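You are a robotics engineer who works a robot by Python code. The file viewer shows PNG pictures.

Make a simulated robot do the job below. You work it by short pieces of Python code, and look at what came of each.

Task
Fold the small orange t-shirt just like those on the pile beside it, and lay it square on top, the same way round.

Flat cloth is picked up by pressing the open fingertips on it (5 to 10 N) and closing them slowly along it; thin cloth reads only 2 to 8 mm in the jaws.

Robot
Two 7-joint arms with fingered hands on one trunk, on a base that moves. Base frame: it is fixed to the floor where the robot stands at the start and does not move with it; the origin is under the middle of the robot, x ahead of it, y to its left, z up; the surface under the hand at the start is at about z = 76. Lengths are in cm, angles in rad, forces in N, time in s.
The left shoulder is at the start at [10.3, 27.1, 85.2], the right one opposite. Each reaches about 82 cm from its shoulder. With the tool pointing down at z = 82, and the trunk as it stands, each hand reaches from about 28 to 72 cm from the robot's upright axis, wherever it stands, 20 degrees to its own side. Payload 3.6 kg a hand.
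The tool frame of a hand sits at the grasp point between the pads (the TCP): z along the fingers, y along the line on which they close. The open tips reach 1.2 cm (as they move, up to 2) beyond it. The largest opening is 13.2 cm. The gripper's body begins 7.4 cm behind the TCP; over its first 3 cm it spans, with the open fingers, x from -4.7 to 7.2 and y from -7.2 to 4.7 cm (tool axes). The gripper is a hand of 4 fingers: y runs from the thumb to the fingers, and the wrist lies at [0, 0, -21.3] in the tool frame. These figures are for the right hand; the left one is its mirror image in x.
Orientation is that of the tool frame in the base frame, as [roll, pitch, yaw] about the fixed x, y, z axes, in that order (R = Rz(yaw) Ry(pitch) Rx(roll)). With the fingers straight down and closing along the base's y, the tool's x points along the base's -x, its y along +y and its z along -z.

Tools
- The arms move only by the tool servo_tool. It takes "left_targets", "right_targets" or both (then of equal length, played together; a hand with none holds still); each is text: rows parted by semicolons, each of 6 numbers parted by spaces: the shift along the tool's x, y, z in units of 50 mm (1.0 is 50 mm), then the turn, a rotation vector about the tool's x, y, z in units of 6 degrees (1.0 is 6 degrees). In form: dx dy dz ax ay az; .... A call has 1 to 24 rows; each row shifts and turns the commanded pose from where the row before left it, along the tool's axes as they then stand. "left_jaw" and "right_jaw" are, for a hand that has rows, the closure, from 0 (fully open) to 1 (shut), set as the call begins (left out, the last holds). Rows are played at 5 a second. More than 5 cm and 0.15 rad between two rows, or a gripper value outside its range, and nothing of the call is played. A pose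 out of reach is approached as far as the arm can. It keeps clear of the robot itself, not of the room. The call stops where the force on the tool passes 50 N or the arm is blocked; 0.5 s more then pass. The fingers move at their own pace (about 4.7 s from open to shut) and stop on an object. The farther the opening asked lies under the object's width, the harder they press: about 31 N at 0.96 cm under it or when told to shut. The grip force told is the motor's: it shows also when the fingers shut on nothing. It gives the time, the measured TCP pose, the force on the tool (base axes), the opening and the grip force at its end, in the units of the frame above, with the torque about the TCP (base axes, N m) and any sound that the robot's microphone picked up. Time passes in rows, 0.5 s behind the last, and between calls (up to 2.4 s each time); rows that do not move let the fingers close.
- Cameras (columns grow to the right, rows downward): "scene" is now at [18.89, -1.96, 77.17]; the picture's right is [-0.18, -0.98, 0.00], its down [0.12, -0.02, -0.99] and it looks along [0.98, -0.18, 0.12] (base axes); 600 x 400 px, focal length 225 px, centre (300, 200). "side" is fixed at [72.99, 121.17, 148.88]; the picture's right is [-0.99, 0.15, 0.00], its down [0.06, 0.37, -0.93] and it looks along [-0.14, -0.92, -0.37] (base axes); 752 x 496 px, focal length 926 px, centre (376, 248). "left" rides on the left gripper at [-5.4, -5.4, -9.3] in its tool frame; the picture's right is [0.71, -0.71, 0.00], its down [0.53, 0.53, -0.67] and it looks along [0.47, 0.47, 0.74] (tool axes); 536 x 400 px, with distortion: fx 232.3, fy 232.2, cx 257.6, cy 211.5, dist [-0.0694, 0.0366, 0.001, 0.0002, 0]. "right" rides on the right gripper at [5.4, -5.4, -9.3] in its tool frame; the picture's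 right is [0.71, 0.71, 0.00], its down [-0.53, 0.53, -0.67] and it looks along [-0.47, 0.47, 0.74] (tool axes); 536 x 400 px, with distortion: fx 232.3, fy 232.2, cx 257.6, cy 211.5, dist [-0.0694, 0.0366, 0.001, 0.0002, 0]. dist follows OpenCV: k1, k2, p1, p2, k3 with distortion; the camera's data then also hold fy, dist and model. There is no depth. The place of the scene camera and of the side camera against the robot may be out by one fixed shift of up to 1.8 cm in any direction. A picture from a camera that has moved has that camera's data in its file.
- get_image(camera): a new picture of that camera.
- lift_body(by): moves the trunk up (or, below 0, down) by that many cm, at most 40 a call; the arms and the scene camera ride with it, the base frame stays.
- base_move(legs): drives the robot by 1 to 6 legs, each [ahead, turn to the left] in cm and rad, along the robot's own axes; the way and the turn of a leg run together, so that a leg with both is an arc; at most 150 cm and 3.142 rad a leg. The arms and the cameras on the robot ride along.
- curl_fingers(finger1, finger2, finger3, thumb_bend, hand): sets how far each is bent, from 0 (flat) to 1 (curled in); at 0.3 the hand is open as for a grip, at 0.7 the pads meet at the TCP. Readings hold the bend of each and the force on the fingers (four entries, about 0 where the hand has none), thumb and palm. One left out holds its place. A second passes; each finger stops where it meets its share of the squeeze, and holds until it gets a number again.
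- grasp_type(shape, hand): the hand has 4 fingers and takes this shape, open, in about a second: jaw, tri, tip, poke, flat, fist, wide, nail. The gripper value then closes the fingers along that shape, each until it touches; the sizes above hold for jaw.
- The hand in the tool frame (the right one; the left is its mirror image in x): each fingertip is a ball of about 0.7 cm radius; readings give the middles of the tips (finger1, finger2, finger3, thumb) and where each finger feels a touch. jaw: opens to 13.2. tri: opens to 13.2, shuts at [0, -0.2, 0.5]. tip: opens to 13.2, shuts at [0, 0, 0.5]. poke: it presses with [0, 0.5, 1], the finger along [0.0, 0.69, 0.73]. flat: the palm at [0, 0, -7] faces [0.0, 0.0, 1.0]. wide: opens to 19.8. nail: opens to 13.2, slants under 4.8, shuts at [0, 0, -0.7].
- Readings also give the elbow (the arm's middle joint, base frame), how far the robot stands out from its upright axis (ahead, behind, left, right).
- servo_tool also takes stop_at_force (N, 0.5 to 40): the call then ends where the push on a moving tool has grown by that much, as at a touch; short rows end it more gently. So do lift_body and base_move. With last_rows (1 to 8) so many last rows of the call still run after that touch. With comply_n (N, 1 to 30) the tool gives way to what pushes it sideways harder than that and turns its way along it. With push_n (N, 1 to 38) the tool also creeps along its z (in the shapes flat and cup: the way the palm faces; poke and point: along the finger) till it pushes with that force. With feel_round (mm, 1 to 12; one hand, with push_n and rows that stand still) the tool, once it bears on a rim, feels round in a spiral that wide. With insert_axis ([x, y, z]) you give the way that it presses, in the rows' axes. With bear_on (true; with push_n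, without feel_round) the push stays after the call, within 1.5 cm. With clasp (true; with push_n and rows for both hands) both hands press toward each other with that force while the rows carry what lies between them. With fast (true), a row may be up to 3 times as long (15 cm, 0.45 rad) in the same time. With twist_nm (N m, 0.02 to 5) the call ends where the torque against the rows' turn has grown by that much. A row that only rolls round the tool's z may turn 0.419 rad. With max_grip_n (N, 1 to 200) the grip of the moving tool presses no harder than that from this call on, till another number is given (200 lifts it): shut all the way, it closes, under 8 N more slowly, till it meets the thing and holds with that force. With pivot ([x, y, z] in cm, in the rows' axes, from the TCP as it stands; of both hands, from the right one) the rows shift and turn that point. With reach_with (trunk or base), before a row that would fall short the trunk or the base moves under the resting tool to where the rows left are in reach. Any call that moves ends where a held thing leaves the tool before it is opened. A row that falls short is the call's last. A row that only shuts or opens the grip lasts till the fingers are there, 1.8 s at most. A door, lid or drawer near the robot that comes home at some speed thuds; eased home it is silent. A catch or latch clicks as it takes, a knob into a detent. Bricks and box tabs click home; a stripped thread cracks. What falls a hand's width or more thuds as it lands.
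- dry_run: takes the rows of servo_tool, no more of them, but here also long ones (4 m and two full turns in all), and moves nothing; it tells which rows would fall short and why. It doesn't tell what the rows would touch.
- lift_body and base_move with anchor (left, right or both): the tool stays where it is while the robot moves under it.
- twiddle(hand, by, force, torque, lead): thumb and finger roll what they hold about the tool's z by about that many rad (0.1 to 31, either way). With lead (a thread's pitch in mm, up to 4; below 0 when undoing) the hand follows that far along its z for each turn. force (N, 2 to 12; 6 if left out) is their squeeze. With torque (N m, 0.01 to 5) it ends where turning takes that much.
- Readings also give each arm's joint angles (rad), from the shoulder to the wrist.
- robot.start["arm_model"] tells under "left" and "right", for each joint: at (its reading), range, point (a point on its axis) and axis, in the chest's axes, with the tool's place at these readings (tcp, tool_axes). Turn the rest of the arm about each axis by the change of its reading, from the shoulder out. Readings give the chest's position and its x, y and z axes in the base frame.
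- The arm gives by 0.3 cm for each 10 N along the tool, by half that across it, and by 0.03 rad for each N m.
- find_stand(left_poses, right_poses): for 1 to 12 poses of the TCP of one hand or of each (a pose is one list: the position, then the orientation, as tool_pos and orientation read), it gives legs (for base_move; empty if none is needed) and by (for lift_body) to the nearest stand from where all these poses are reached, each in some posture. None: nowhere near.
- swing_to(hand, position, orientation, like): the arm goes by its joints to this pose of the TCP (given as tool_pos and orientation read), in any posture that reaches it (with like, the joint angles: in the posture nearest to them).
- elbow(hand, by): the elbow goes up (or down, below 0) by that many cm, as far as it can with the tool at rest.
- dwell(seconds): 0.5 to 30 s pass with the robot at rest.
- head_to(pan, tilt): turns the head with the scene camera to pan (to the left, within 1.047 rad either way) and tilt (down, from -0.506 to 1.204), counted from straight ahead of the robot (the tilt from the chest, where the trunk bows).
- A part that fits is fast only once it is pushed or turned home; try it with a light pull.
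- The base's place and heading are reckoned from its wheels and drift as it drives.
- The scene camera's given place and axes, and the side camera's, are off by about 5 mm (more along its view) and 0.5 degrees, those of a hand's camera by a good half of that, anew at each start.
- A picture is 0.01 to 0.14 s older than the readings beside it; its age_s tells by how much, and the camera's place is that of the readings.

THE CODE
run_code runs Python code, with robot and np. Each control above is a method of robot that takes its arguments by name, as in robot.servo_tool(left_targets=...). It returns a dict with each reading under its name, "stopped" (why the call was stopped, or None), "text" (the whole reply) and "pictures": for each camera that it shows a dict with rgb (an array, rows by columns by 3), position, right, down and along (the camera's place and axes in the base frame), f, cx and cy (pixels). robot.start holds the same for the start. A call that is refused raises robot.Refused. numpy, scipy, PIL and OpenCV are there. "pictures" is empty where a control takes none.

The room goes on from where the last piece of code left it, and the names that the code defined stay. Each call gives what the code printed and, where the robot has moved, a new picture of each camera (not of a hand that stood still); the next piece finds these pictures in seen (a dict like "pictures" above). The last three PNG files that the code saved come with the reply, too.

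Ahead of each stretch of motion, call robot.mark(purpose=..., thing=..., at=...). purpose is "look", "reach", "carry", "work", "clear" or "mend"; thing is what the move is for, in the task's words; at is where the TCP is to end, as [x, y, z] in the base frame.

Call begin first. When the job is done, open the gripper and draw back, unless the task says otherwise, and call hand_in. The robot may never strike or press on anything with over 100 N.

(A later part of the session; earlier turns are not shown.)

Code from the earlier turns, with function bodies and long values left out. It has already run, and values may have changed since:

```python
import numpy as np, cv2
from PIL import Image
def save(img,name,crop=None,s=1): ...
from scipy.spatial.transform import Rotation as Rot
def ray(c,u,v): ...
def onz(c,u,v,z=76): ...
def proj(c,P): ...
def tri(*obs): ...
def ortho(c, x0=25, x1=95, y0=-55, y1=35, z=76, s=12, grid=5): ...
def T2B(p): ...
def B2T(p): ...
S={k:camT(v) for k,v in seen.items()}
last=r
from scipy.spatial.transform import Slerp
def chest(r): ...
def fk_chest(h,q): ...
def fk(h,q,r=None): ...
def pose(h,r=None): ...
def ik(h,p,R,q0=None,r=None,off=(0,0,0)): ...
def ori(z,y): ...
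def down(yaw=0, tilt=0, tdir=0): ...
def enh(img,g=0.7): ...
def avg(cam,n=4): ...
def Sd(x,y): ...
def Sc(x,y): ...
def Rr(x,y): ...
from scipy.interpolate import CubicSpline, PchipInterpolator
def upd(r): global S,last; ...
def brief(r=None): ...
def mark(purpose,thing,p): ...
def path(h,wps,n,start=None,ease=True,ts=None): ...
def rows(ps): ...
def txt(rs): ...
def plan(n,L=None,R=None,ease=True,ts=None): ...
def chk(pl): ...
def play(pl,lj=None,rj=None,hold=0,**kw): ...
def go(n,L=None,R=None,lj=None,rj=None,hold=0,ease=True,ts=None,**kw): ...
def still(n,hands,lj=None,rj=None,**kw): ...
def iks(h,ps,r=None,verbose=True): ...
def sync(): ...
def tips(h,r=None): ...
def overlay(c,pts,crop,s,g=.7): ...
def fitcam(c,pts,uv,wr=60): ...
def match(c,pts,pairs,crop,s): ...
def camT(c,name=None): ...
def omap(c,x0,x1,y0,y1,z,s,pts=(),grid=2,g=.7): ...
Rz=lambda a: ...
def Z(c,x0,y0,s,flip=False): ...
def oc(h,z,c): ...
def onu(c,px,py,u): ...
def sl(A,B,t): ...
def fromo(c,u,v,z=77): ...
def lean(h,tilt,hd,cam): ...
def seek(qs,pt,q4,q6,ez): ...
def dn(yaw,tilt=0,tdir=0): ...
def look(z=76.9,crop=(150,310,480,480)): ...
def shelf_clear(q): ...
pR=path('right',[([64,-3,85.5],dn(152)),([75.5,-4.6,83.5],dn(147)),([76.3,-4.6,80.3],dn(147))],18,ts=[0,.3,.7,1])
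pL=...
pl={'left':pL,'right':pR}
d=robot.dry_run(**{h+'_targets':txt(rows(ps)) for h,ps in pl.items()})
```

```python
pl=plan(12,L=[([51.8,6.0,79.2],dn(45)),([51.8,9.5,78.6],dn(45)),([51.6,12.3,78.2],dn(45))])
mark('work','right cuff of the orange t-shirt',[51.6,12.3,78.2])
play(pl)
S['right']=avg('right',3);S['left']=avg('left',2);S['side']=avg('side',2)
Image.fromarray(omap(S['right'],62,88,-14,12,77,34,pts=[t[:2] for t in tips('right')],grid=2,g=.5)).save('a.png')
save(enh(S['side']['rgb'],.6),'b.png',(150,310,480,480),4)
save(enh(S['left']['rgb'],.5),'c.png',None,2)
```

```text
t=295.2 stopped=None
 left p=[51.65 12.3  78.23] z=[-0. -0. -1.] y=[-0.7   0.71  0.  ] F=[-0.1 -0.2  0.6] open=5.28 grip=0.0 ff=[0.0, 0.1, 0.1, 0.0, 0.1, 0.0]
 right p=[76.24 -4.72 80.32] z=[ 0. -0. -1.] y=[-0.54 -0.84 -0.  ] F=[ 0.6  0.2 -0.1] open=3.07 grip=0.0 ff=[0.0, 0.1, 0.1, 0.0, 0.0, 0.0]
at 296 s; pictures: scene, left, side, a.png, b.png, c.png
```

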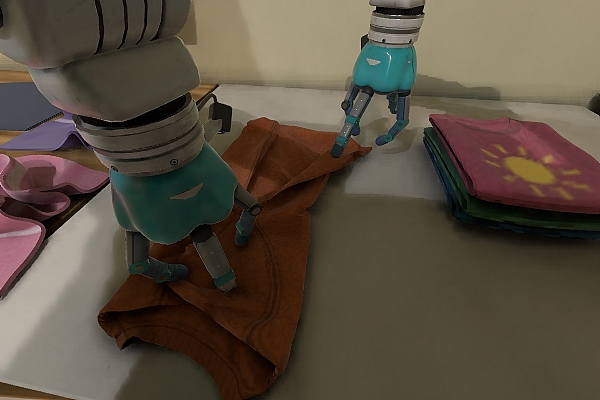

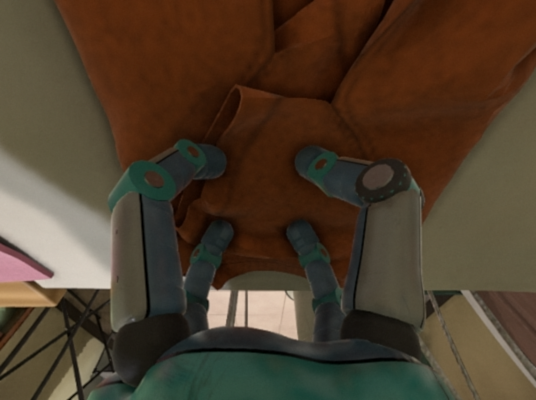

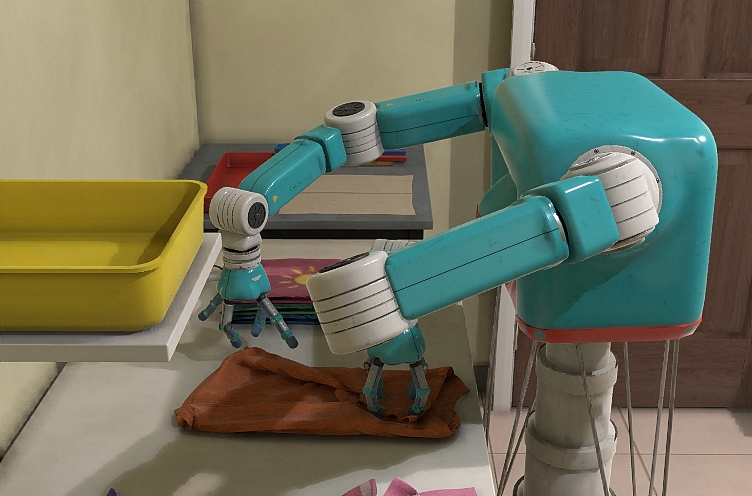

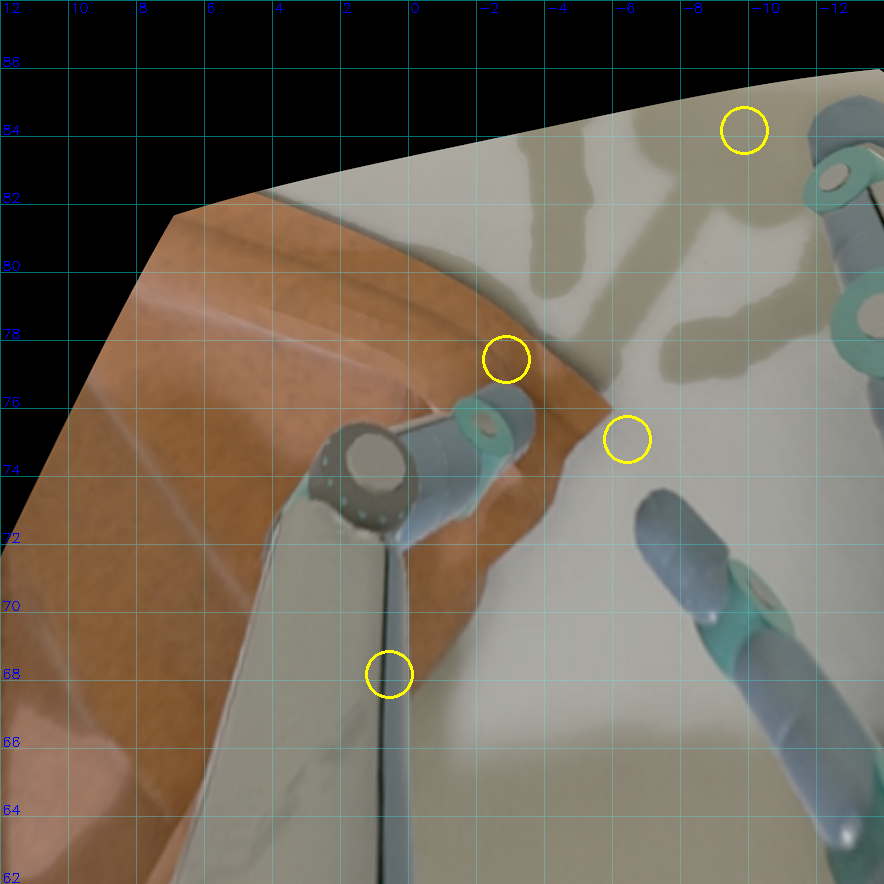

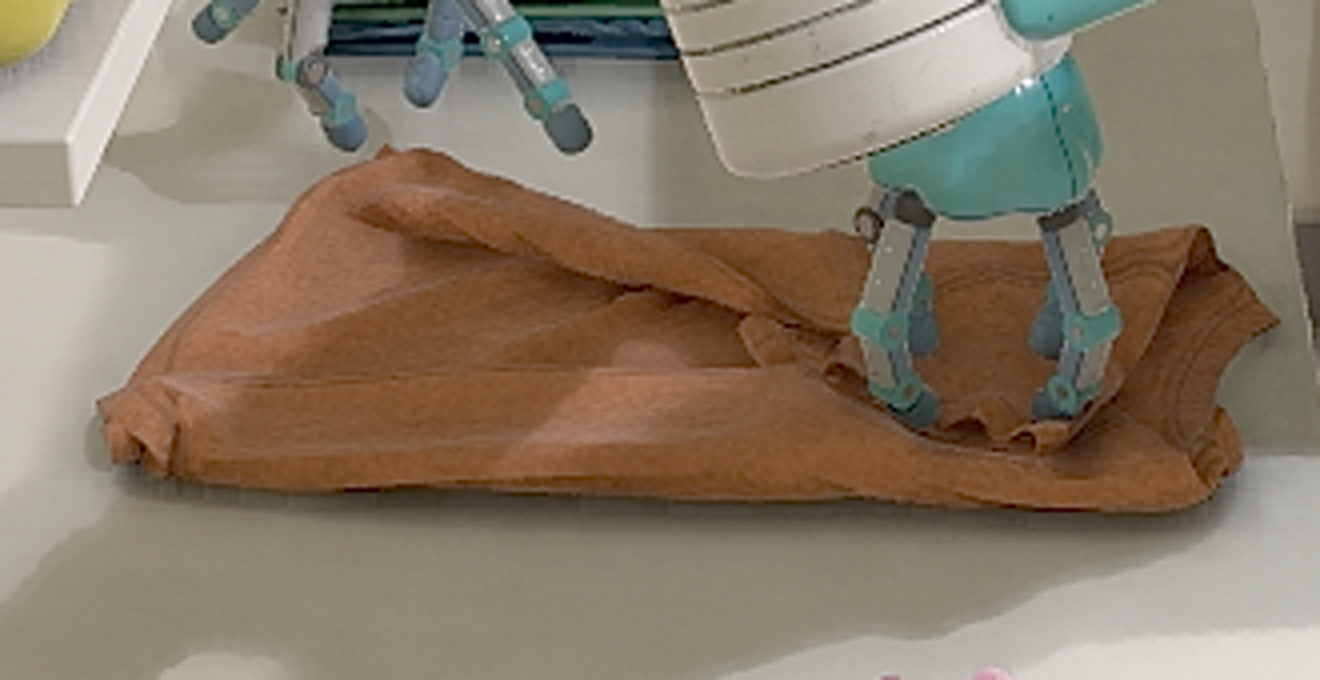

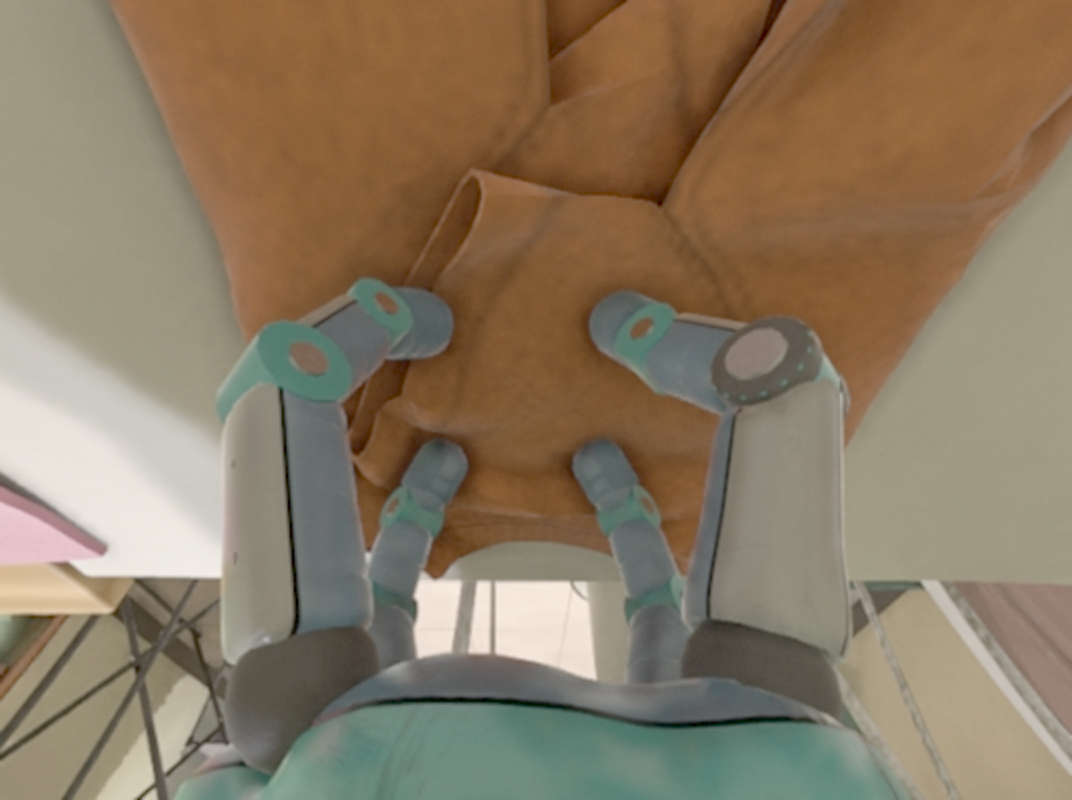

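```python
mark('reach','right hem corner of the orange t-shirt',[74.7,-3.8,78.1])
go(5,R=[([75.0,-4.0,79.3],dn(146)),([74.7,-3.8,78.15],dn(146))])
S['right']=avg('right',3);S['scene']=avg('scene',3)
Image.fromarray(omap(S['right'],62,88,-14,12,76.8,34,pts=[t[:2] for t in tips('right')],grid=2,g=.5)).save('a.png')
Image.fromarray(omap(S['scene'],36,88,-20,32,76.9,18,grid=5,g=.5)).save('b.png')
save(enh(S['right']['rgb'],.5),'c.png',(120,60,400,300),3)
print(tips('right').round(2))
```

```text
t=297.4 stopped=None
 left p=[51.66 12.3  78.24] z=[-0. -0. -1.] y=[-0.7   0.71  0.  ] F=[-0.3 -0.1  0.5] open=5.28 grip=0.0 ff=[0.0, 0.0, 0.0, 0.0, 0.0, 0.1]
 right p=[74.68 -3.73 78.1 ] z=[ 0. -0. -1.] y=[-0.56 -0.83 -0.  ] F=[0.6 0.2 0.2] open=3.07 grip=0.0 ff=[0.1, 0.1, 0.0, 0.1, 0.1, 0.1]
[[82.52 -9.02 78.81]
 [73.48 -5.46 77.64]
 [66.67  1.66 79.02]
 [75.9  -1.91 77.61]]
at 298 s; pictures: scene, right, side, a.png, b.png, c.png
```

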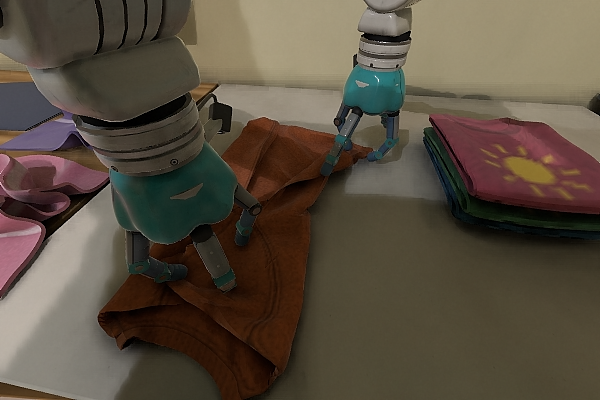

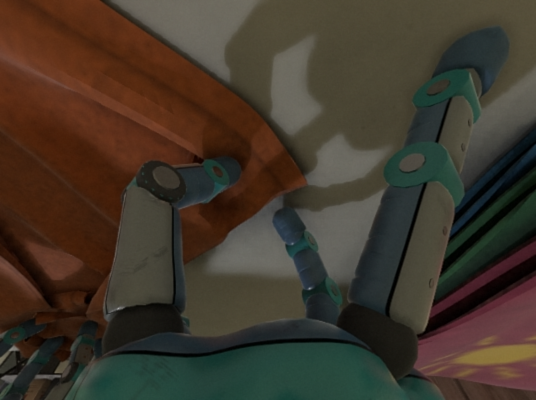

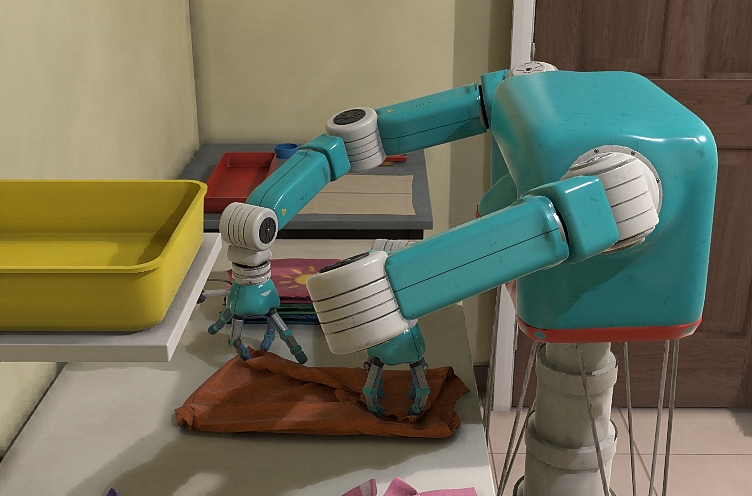

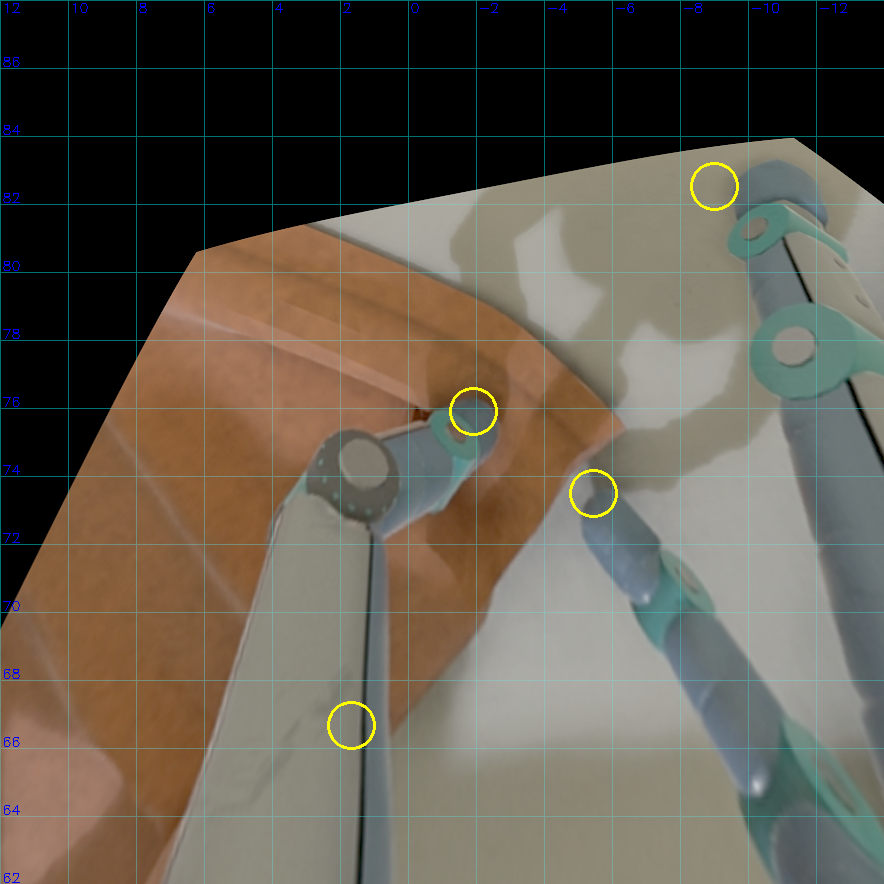

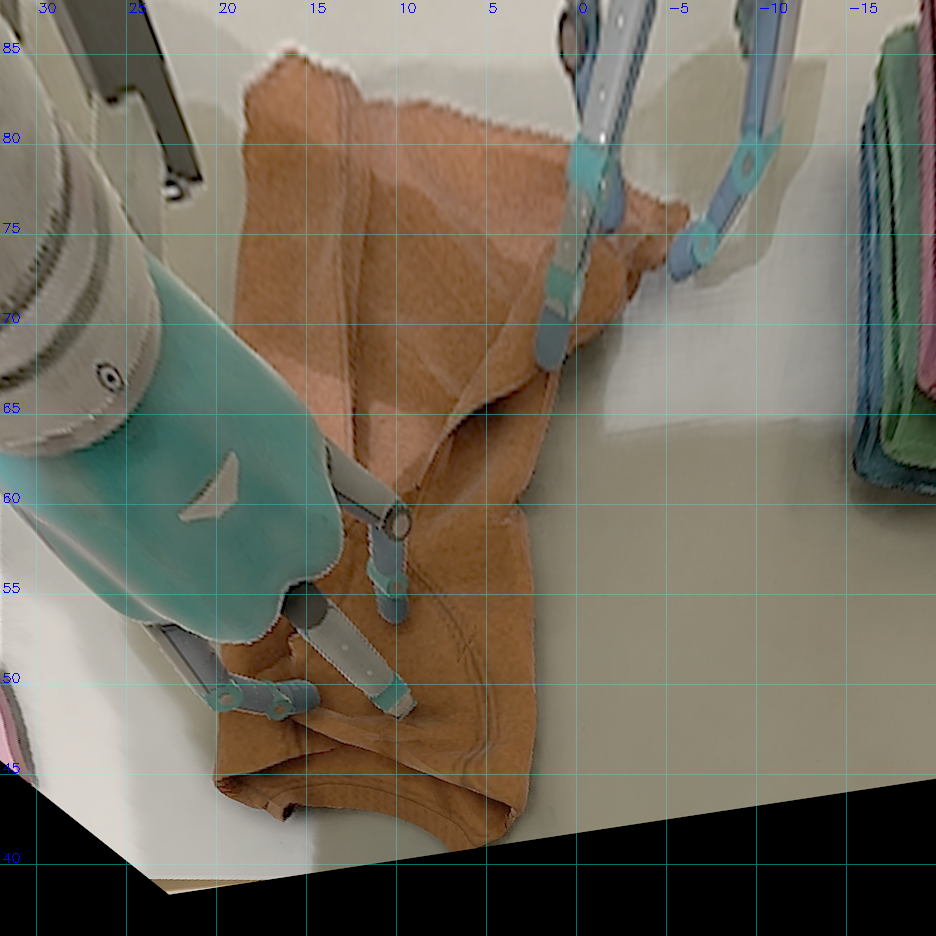

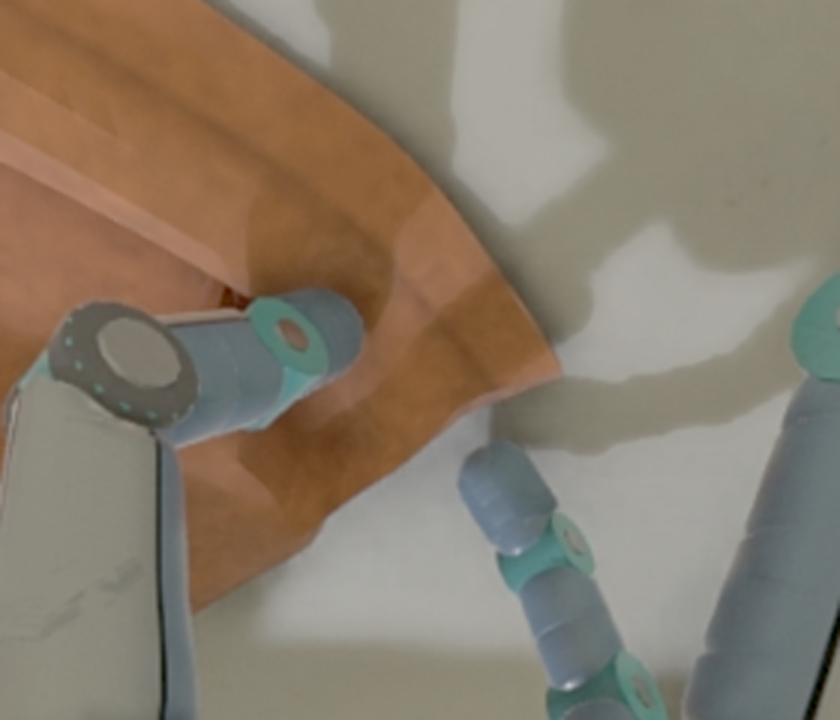

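```python
mark('work','right hem corner of the orange t-shirt',[74.7,-3.8,77.9])
still(10,['right'],rj=1,push_n=5,max_grip_n=7)
still(2,['right'],max_grip_n=20)
go(4,R=[([75.2,-3.0,80.5],dn(150))])
S['right']=avg('right',3);S['scene']=avg('scene',3);S['side']=avg('side',2)
save(enh(S['side']['rgb'],.6),'a.png',(150,310,480,480),4)
Image.fromarray(omap(S['scene'],36,88,-20,32,76.9,18,grid=5,g=.5)).save('b.png')
save(enh(S['right']['rgb'],.5),'c.png',(120,60,400,300),3)
```

```text
t=301.7 stopped=None
 left p=[51.63 12.3  78.24] z=[-0. -0. -1.] y=[-0.7   0.71  0.  ] F=[-0.1 -0.   0.5] open=5.28 grip=0.1 ff=[0.1, 0.0, 0.0, 0.0, 0.0, 0.0]
 right p=[74.74 -3.66 77.98] z=[ 0. -0. -1.] y=[-0.56 -0.83 -0.  ] F=[0.7 0.5 5.1] open=0.00 grip=6.7 ff=[0.1, 0.1, 0.1, 0.0, 0.1, 0.0]
t=302.4 stopped=None
 left p=[51.63 12.29 78.24] z=[-0. -0. -1.] y=[-0.7   0.71  0.  ] F=[-0.1 -0.   0.5] open=5.28 grip=0.1 ff=[0.0, 0.0, 0.0, 0.0, 0.0, 0.0]
 right p=[74.74 -3.66 77.99] z=[ 0. -0. -1.] y=[-0.56 -0.83 -0.  ] F=[0.8 0.8 5. ] open=0.00 grip=19.5 ff=[0.0, 0.0, 0.1, 0.1, 0.0, 0.0]
t=303.6 stopped=None
 left p=[51.66 12.3  78.24] z=[-0. -0. -1.] y=[-0.7   0.71  0.  ] F=[-0.4  0.   0.6] open=5.28 grip=0.0 ff=[0.0, 0.0, 0.0, 0.1, 0.1, 0.0]
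 right p=[75.15 -3.12 80.34] z=[-0.01 -0.   -1.  ] y=[-0.5  -0.86  0.  ] F=[ 0.6  0.1 -0.6] open=0.00 grip=20.2 ff=[0.0, 0.0, 0.0, 0.1, 0.0, 0.0]
at 304 s; pictures: scene, right, side, a.png, b.png, c.png
```

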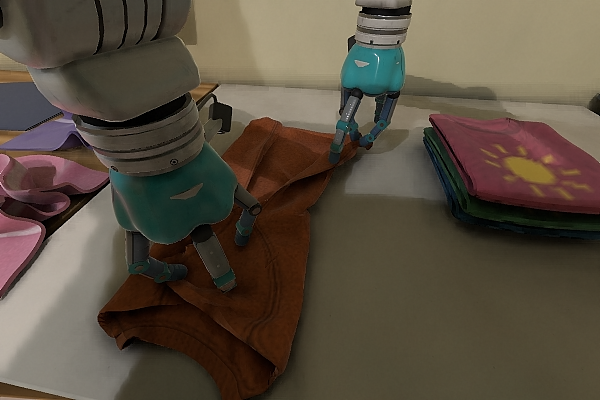

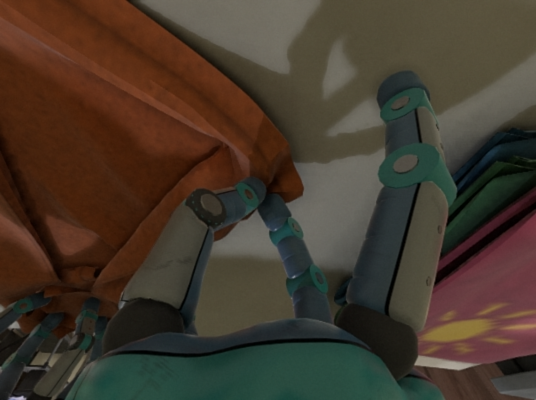

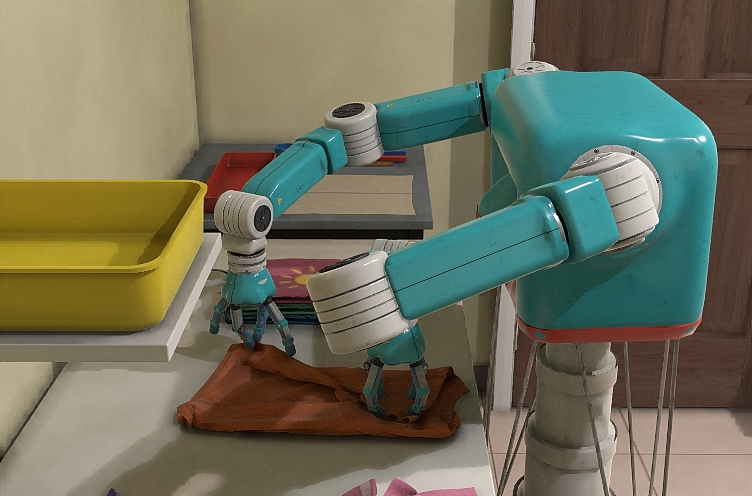

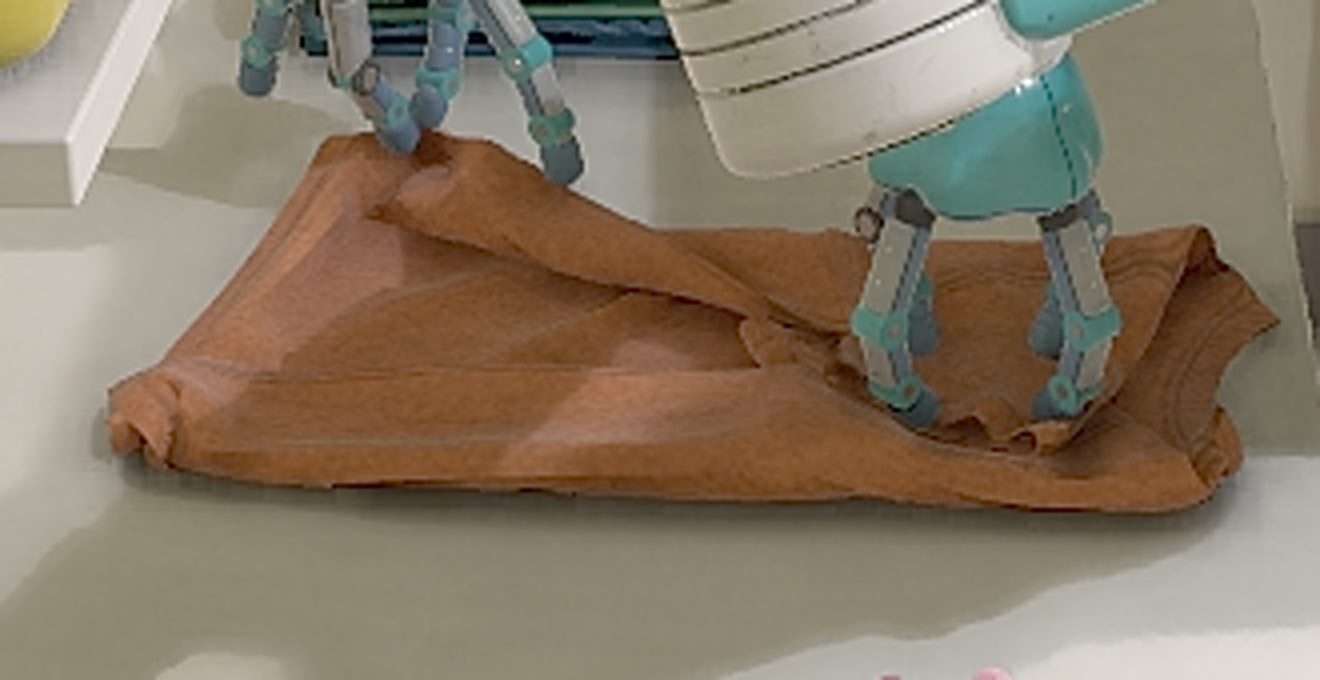

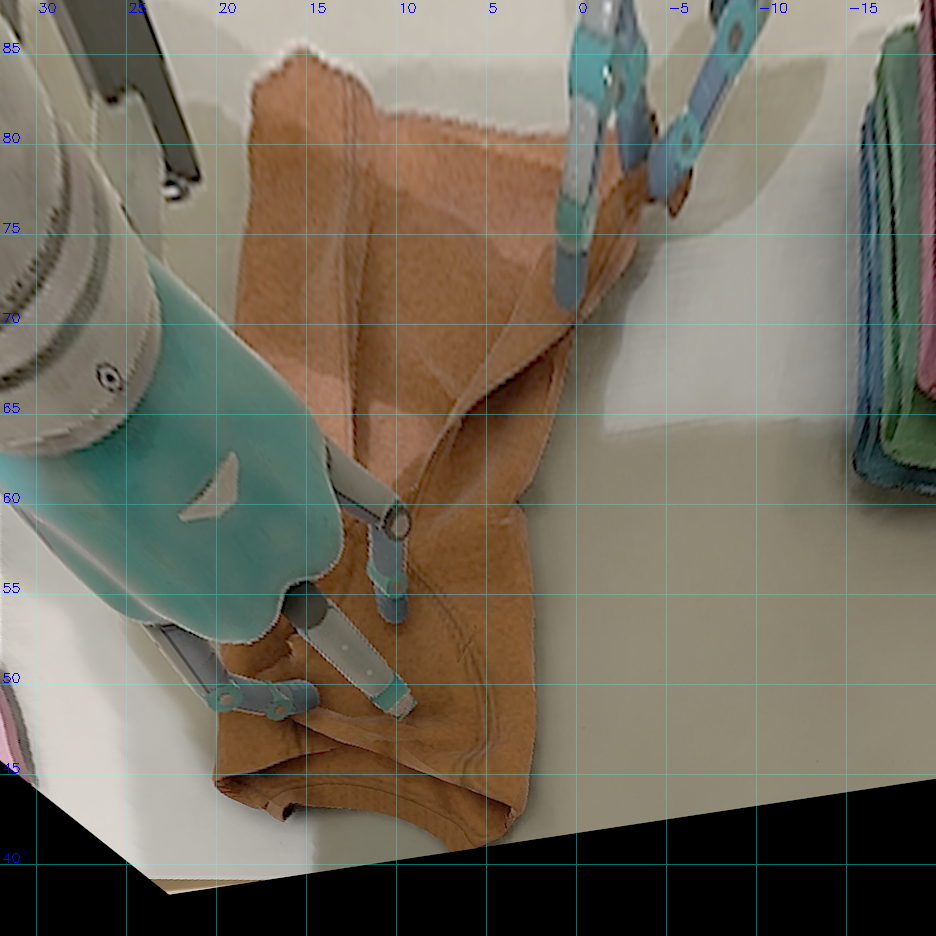

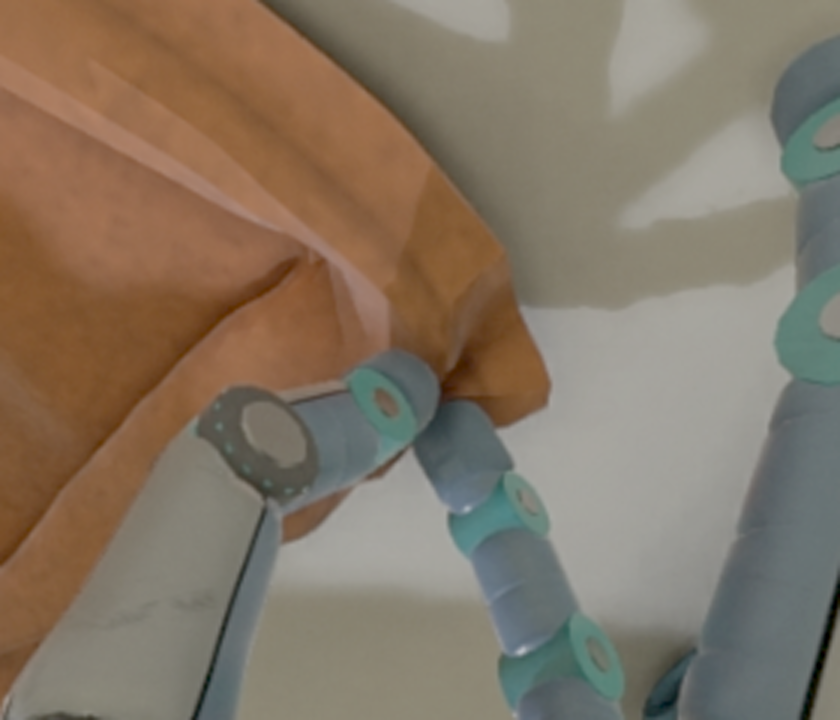

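```python
pl=plan(12,R=[([76.8,-1.8,82.3],dn(158,3,35)),([78.4,1.0,83.0],dn(168,7,35)),([79.3,3.6,82.0],dn(175,10,40)),([79.5,5.2,80.2],dn(177,11,40))])
d=robot.dry_run(right_targets=txt(rows(pl['right']))); print(d['text'])
if 'every row is in reach' in d['text']:
    mark('work','right hem corner of the orange t-shirt',[79.5,5.2,80.2])
    play(pl)
    S['right']=avg('right',3);S['scene']=avg('scene',3);S['side']=avg('side',2)
    save(enh(S['side']['rgb'],.6),'a.png',(150,310,480,480),4)
    Image.fromarray(omap(S['scene'],36,88,-20,32,76.9,18,grid=5,g=.5)).save('b.png')
    save(enh(S['right']['rgb'],.5),'c.png',None,2)
```

```text
Traceback (most recent call last):
  File "code113", line 1, in <module>
    pl=plan(12,R=[([76.8,-1.8,82.3],dn(158,3,35)),([78.4,1.0,83.0],dn(168,7,35)),([79.3,3.6,82.0],dn(175,10,40)),([79.5,5.2,80.2],dn(177,11,40))])
  File "code8", line 41, in plan
    if R is not None: out['right']=path('right',R,n,ease=ease,ts=ts)
                                   ~~~~^^^^^^^^^^^^^^^^^^^^^^^^^^^^^
  File "code8", line 30, in path
    return [(f(x),sl(x).as_matrix()) for x in t]
                  ~~^^^
ValueError: Interpolation times must be within the range [0.0, 0.9999999999999999], both inclusive.
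at 304 s; pictures: none, as the robot has not moved
```

```python
def path(h,wps,n,start=None,ease=True,ts=None):
    p0,R0=start or pose(h)
    ps=[np.array(p0,float)];Rs=[R0]
    for w in wps:
        ps.append(np.array(w[0],float));Rs.append(Rs[-1] if w[1] is None else w[1])
    if ts is None:
        d=[max(np.linalg.norm(ps[i+1]-ps[i])/5,Rot.from_matrix(Rs[i+1]@Rs[i].T).magnitude()/.15,1e-3) for i in range(len(wps))]
        ts=np.r_[0,np.cumsum(d)]/sum(d)
    ts=np.array(ts,float); ts[-1]=1.0
    f=PchipInterpolator(ts,np.array(ps)); s_=Slerp(ts,Rot.from_matrix(np.array(Rs)))
    t=np.arange(n+1)/n
    if ease: t=np.clip(.55*t+.45*(.5-.5*np.cos(np.pi*t)),0,1)
    return [(f(x),s_(x).as_matrix()) for x in t]
def ok(pl):
    d=robot.dry_run(**{h+'_targets':txt(rows(ps)[:24]) for h,ps in pl.items()})
    good='every row is in reach' in d['text']
    for h,ps in pl.items():
        rs=np.array(rows(ps)); a=5*np.linalg.norm(rs[:,:3],axis=1).max(); b=np.radians(6)*np.linalg.norm(rs[:,3:],axis=1).max()
        if a>4.99 or b>.1495: print(h,'step too long',a,b); good=False
    if not good: print(d['text'])
    return good
pl=plan(12,R=[([76.8,-1.8,82.3],dn(158,3,35)),([78.4,1.0,83.0],dn(168,7,35)),([79.3,3.6,82.0],dn(175,10,40)),([79.5,5.2,80.2],dn(177,11,40))])
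if ok(pl):
    mark('work','right hem corner of the orange t-shirt',[79.5,5.2,80.2])
    play(pl)
    S['right']=avg('right',3);S['scene']=avg('scene',3);S['side']=avg('side',2)
    save(enh(S['side']['rgb'],.6),'a.png',(150,310,480,480),4)
    Image.fromarray(omap(S['scene'],36,88,-20,32,76.9,18,grid=5,g=.5)).save('b.png')
    save(enh(S['right']['rgb'],.5),'c.png',None,2)
```

```text
t=307.1 stopped=None
 left p=[51.65 12.3  78.24] z=[-0. -0. -1.] y=[-0.7   0.71  0.  ] F=[-0.3 -0.   0.8] open=5.28 grip=0.0 ff=[0.0, 0.0, 0.0, 0.1, 0.0, 0.1]
 right p=[79.43  5.28 80.17] z=[ 0.14  0.12 -0.98] y=[-0.04 -0.99 -0.13] F=[ 1.   0.4 -0.2] open=0.00 grip=20.3 ff=[0.0, 0.0, 0.1, 0.0, 0.0, 0.0]
at 308 s; pictures: scene, right, side, a.png, b.png, c.png
```

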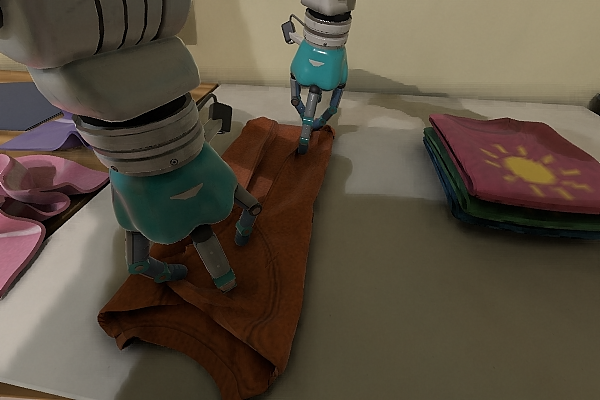

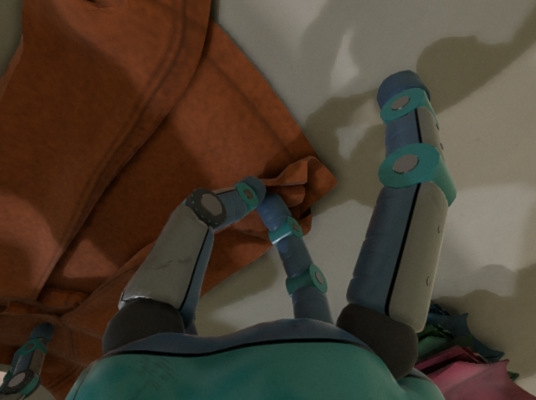

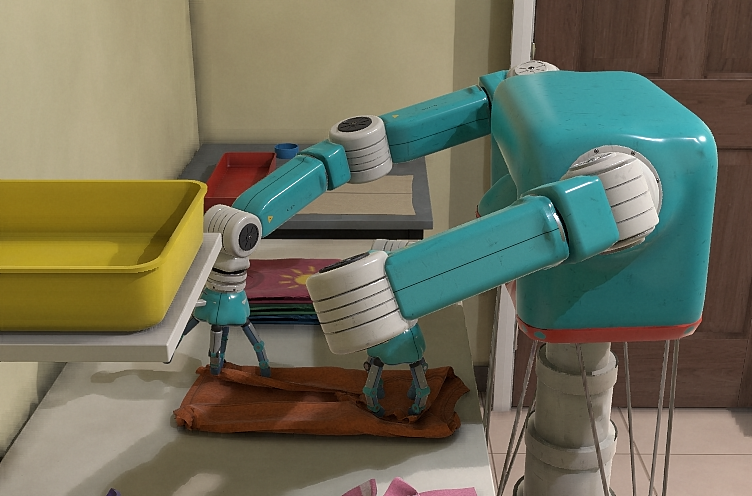

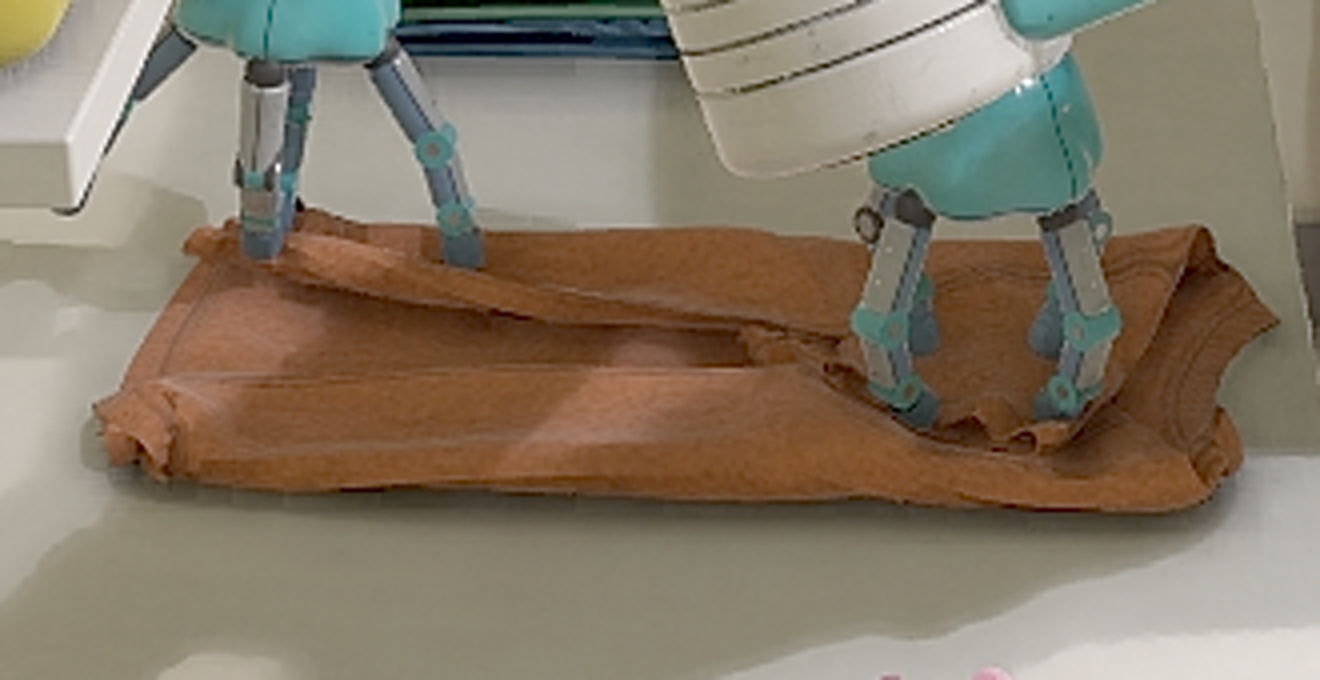

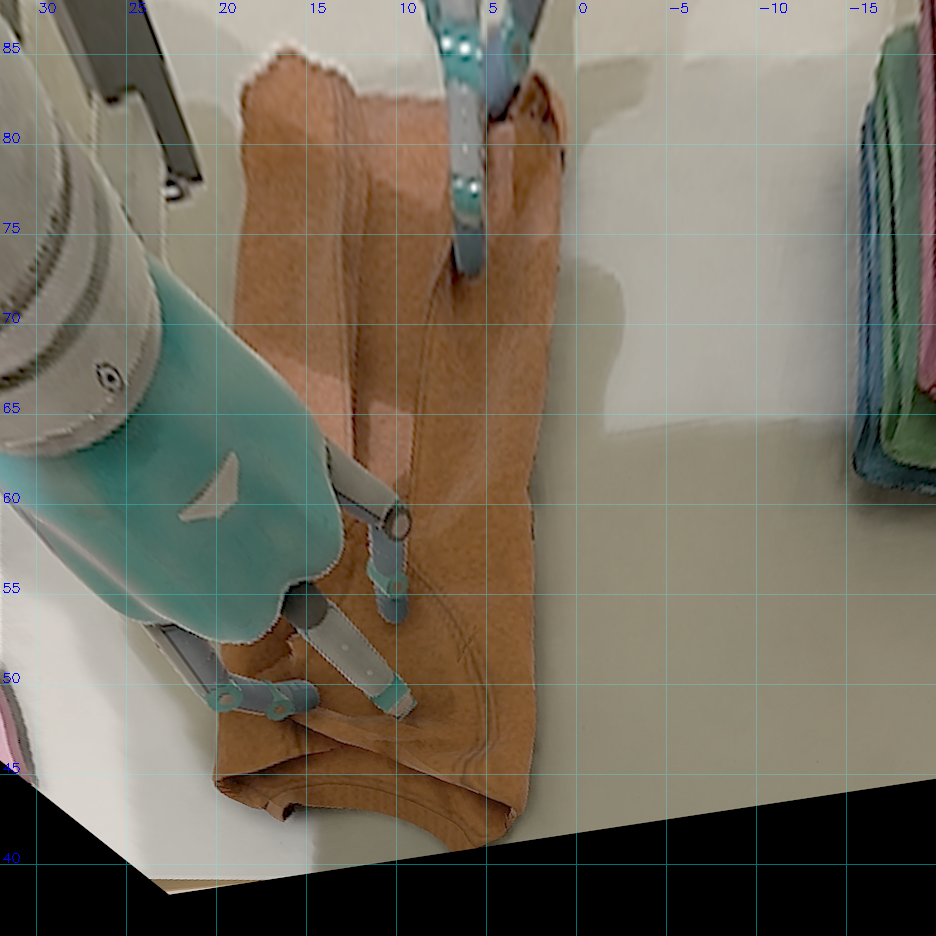

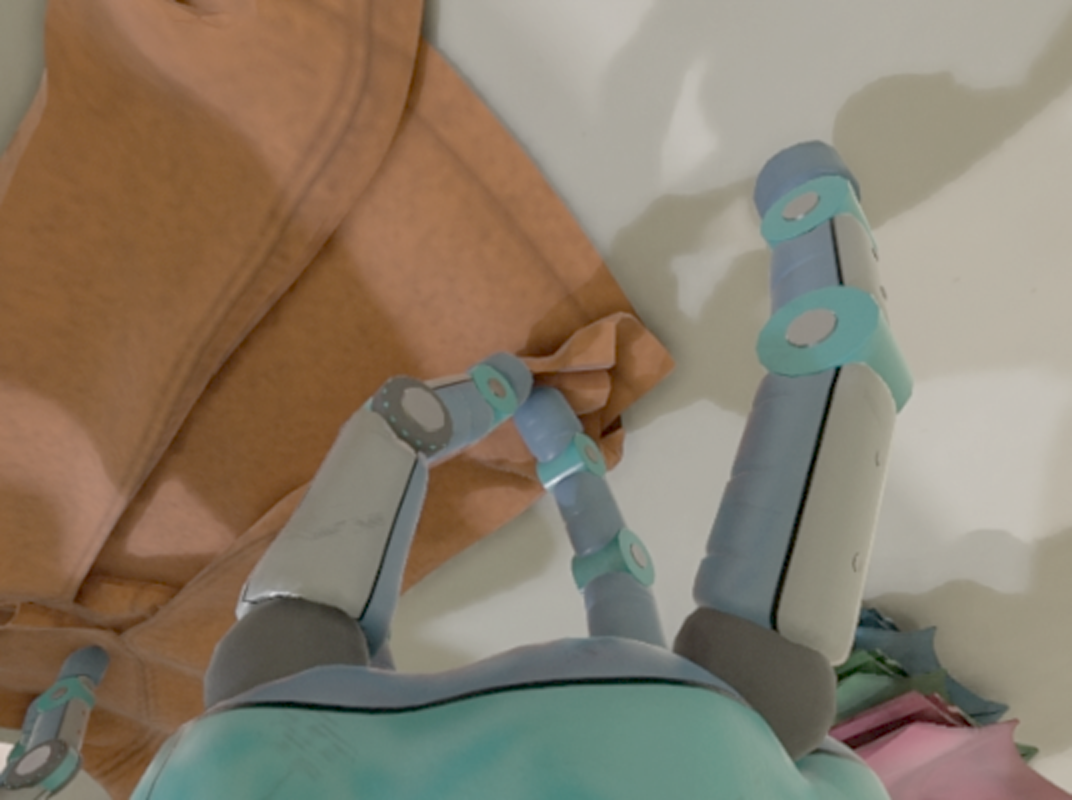

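```python
pl=plan(12,R=[([79.5,5.4,79.9],dn(177,11,40)),([79.5,6.0,80.2],dn(177,11,40)),([79.6,5.5,82.3],dn(177,11,35)),([80.2,1.0,82.6],dn(177,8,25))],ts=[0,.2,.45,.7,1])
if ok(pl):
    mark('clear','right hem corner of the orange t-shirt',[80.2,1.0,82.6])
    play(pl,rj=.8)
    S['right']=avg('right',3);S['scene']=avg('scene',3);S['side']=avg('side',2)
    save(enh(S['side']['rgb'],.6),'a.png',(150,310,480,480),4)
    save(enh(S['scene']['rgb'],.5),'b.png',(220,90,370,200),7)
    save(enh(S['right']['rgb'],.5),'c.png',None,2)
```

```text
t=312.4 stopped=None
 left p=[51.66 12.31 78.23] z=[-0. -0. -1.] y=[-0.7   0.71  0.  ] F=[-0.2  0.1  0.8] open=5.28 grip=0.1 ff=[0.0, 0.0, 0.0, 0.0, 0.0, 0.0]
 right p=[80.26  0.89 82.52] z=[ 0.13  0.06 -0.99] y=[-0.05 -1.   -0.07] F=[ 0.7  0.3 -0.2] open=2.78 grip=0.0 ff=[0.0, 0.0, 0.1, 0.1, 0.0, 0.0]
at 313 s; pictures: scene, right, side, a.png, b.png, c.png
```

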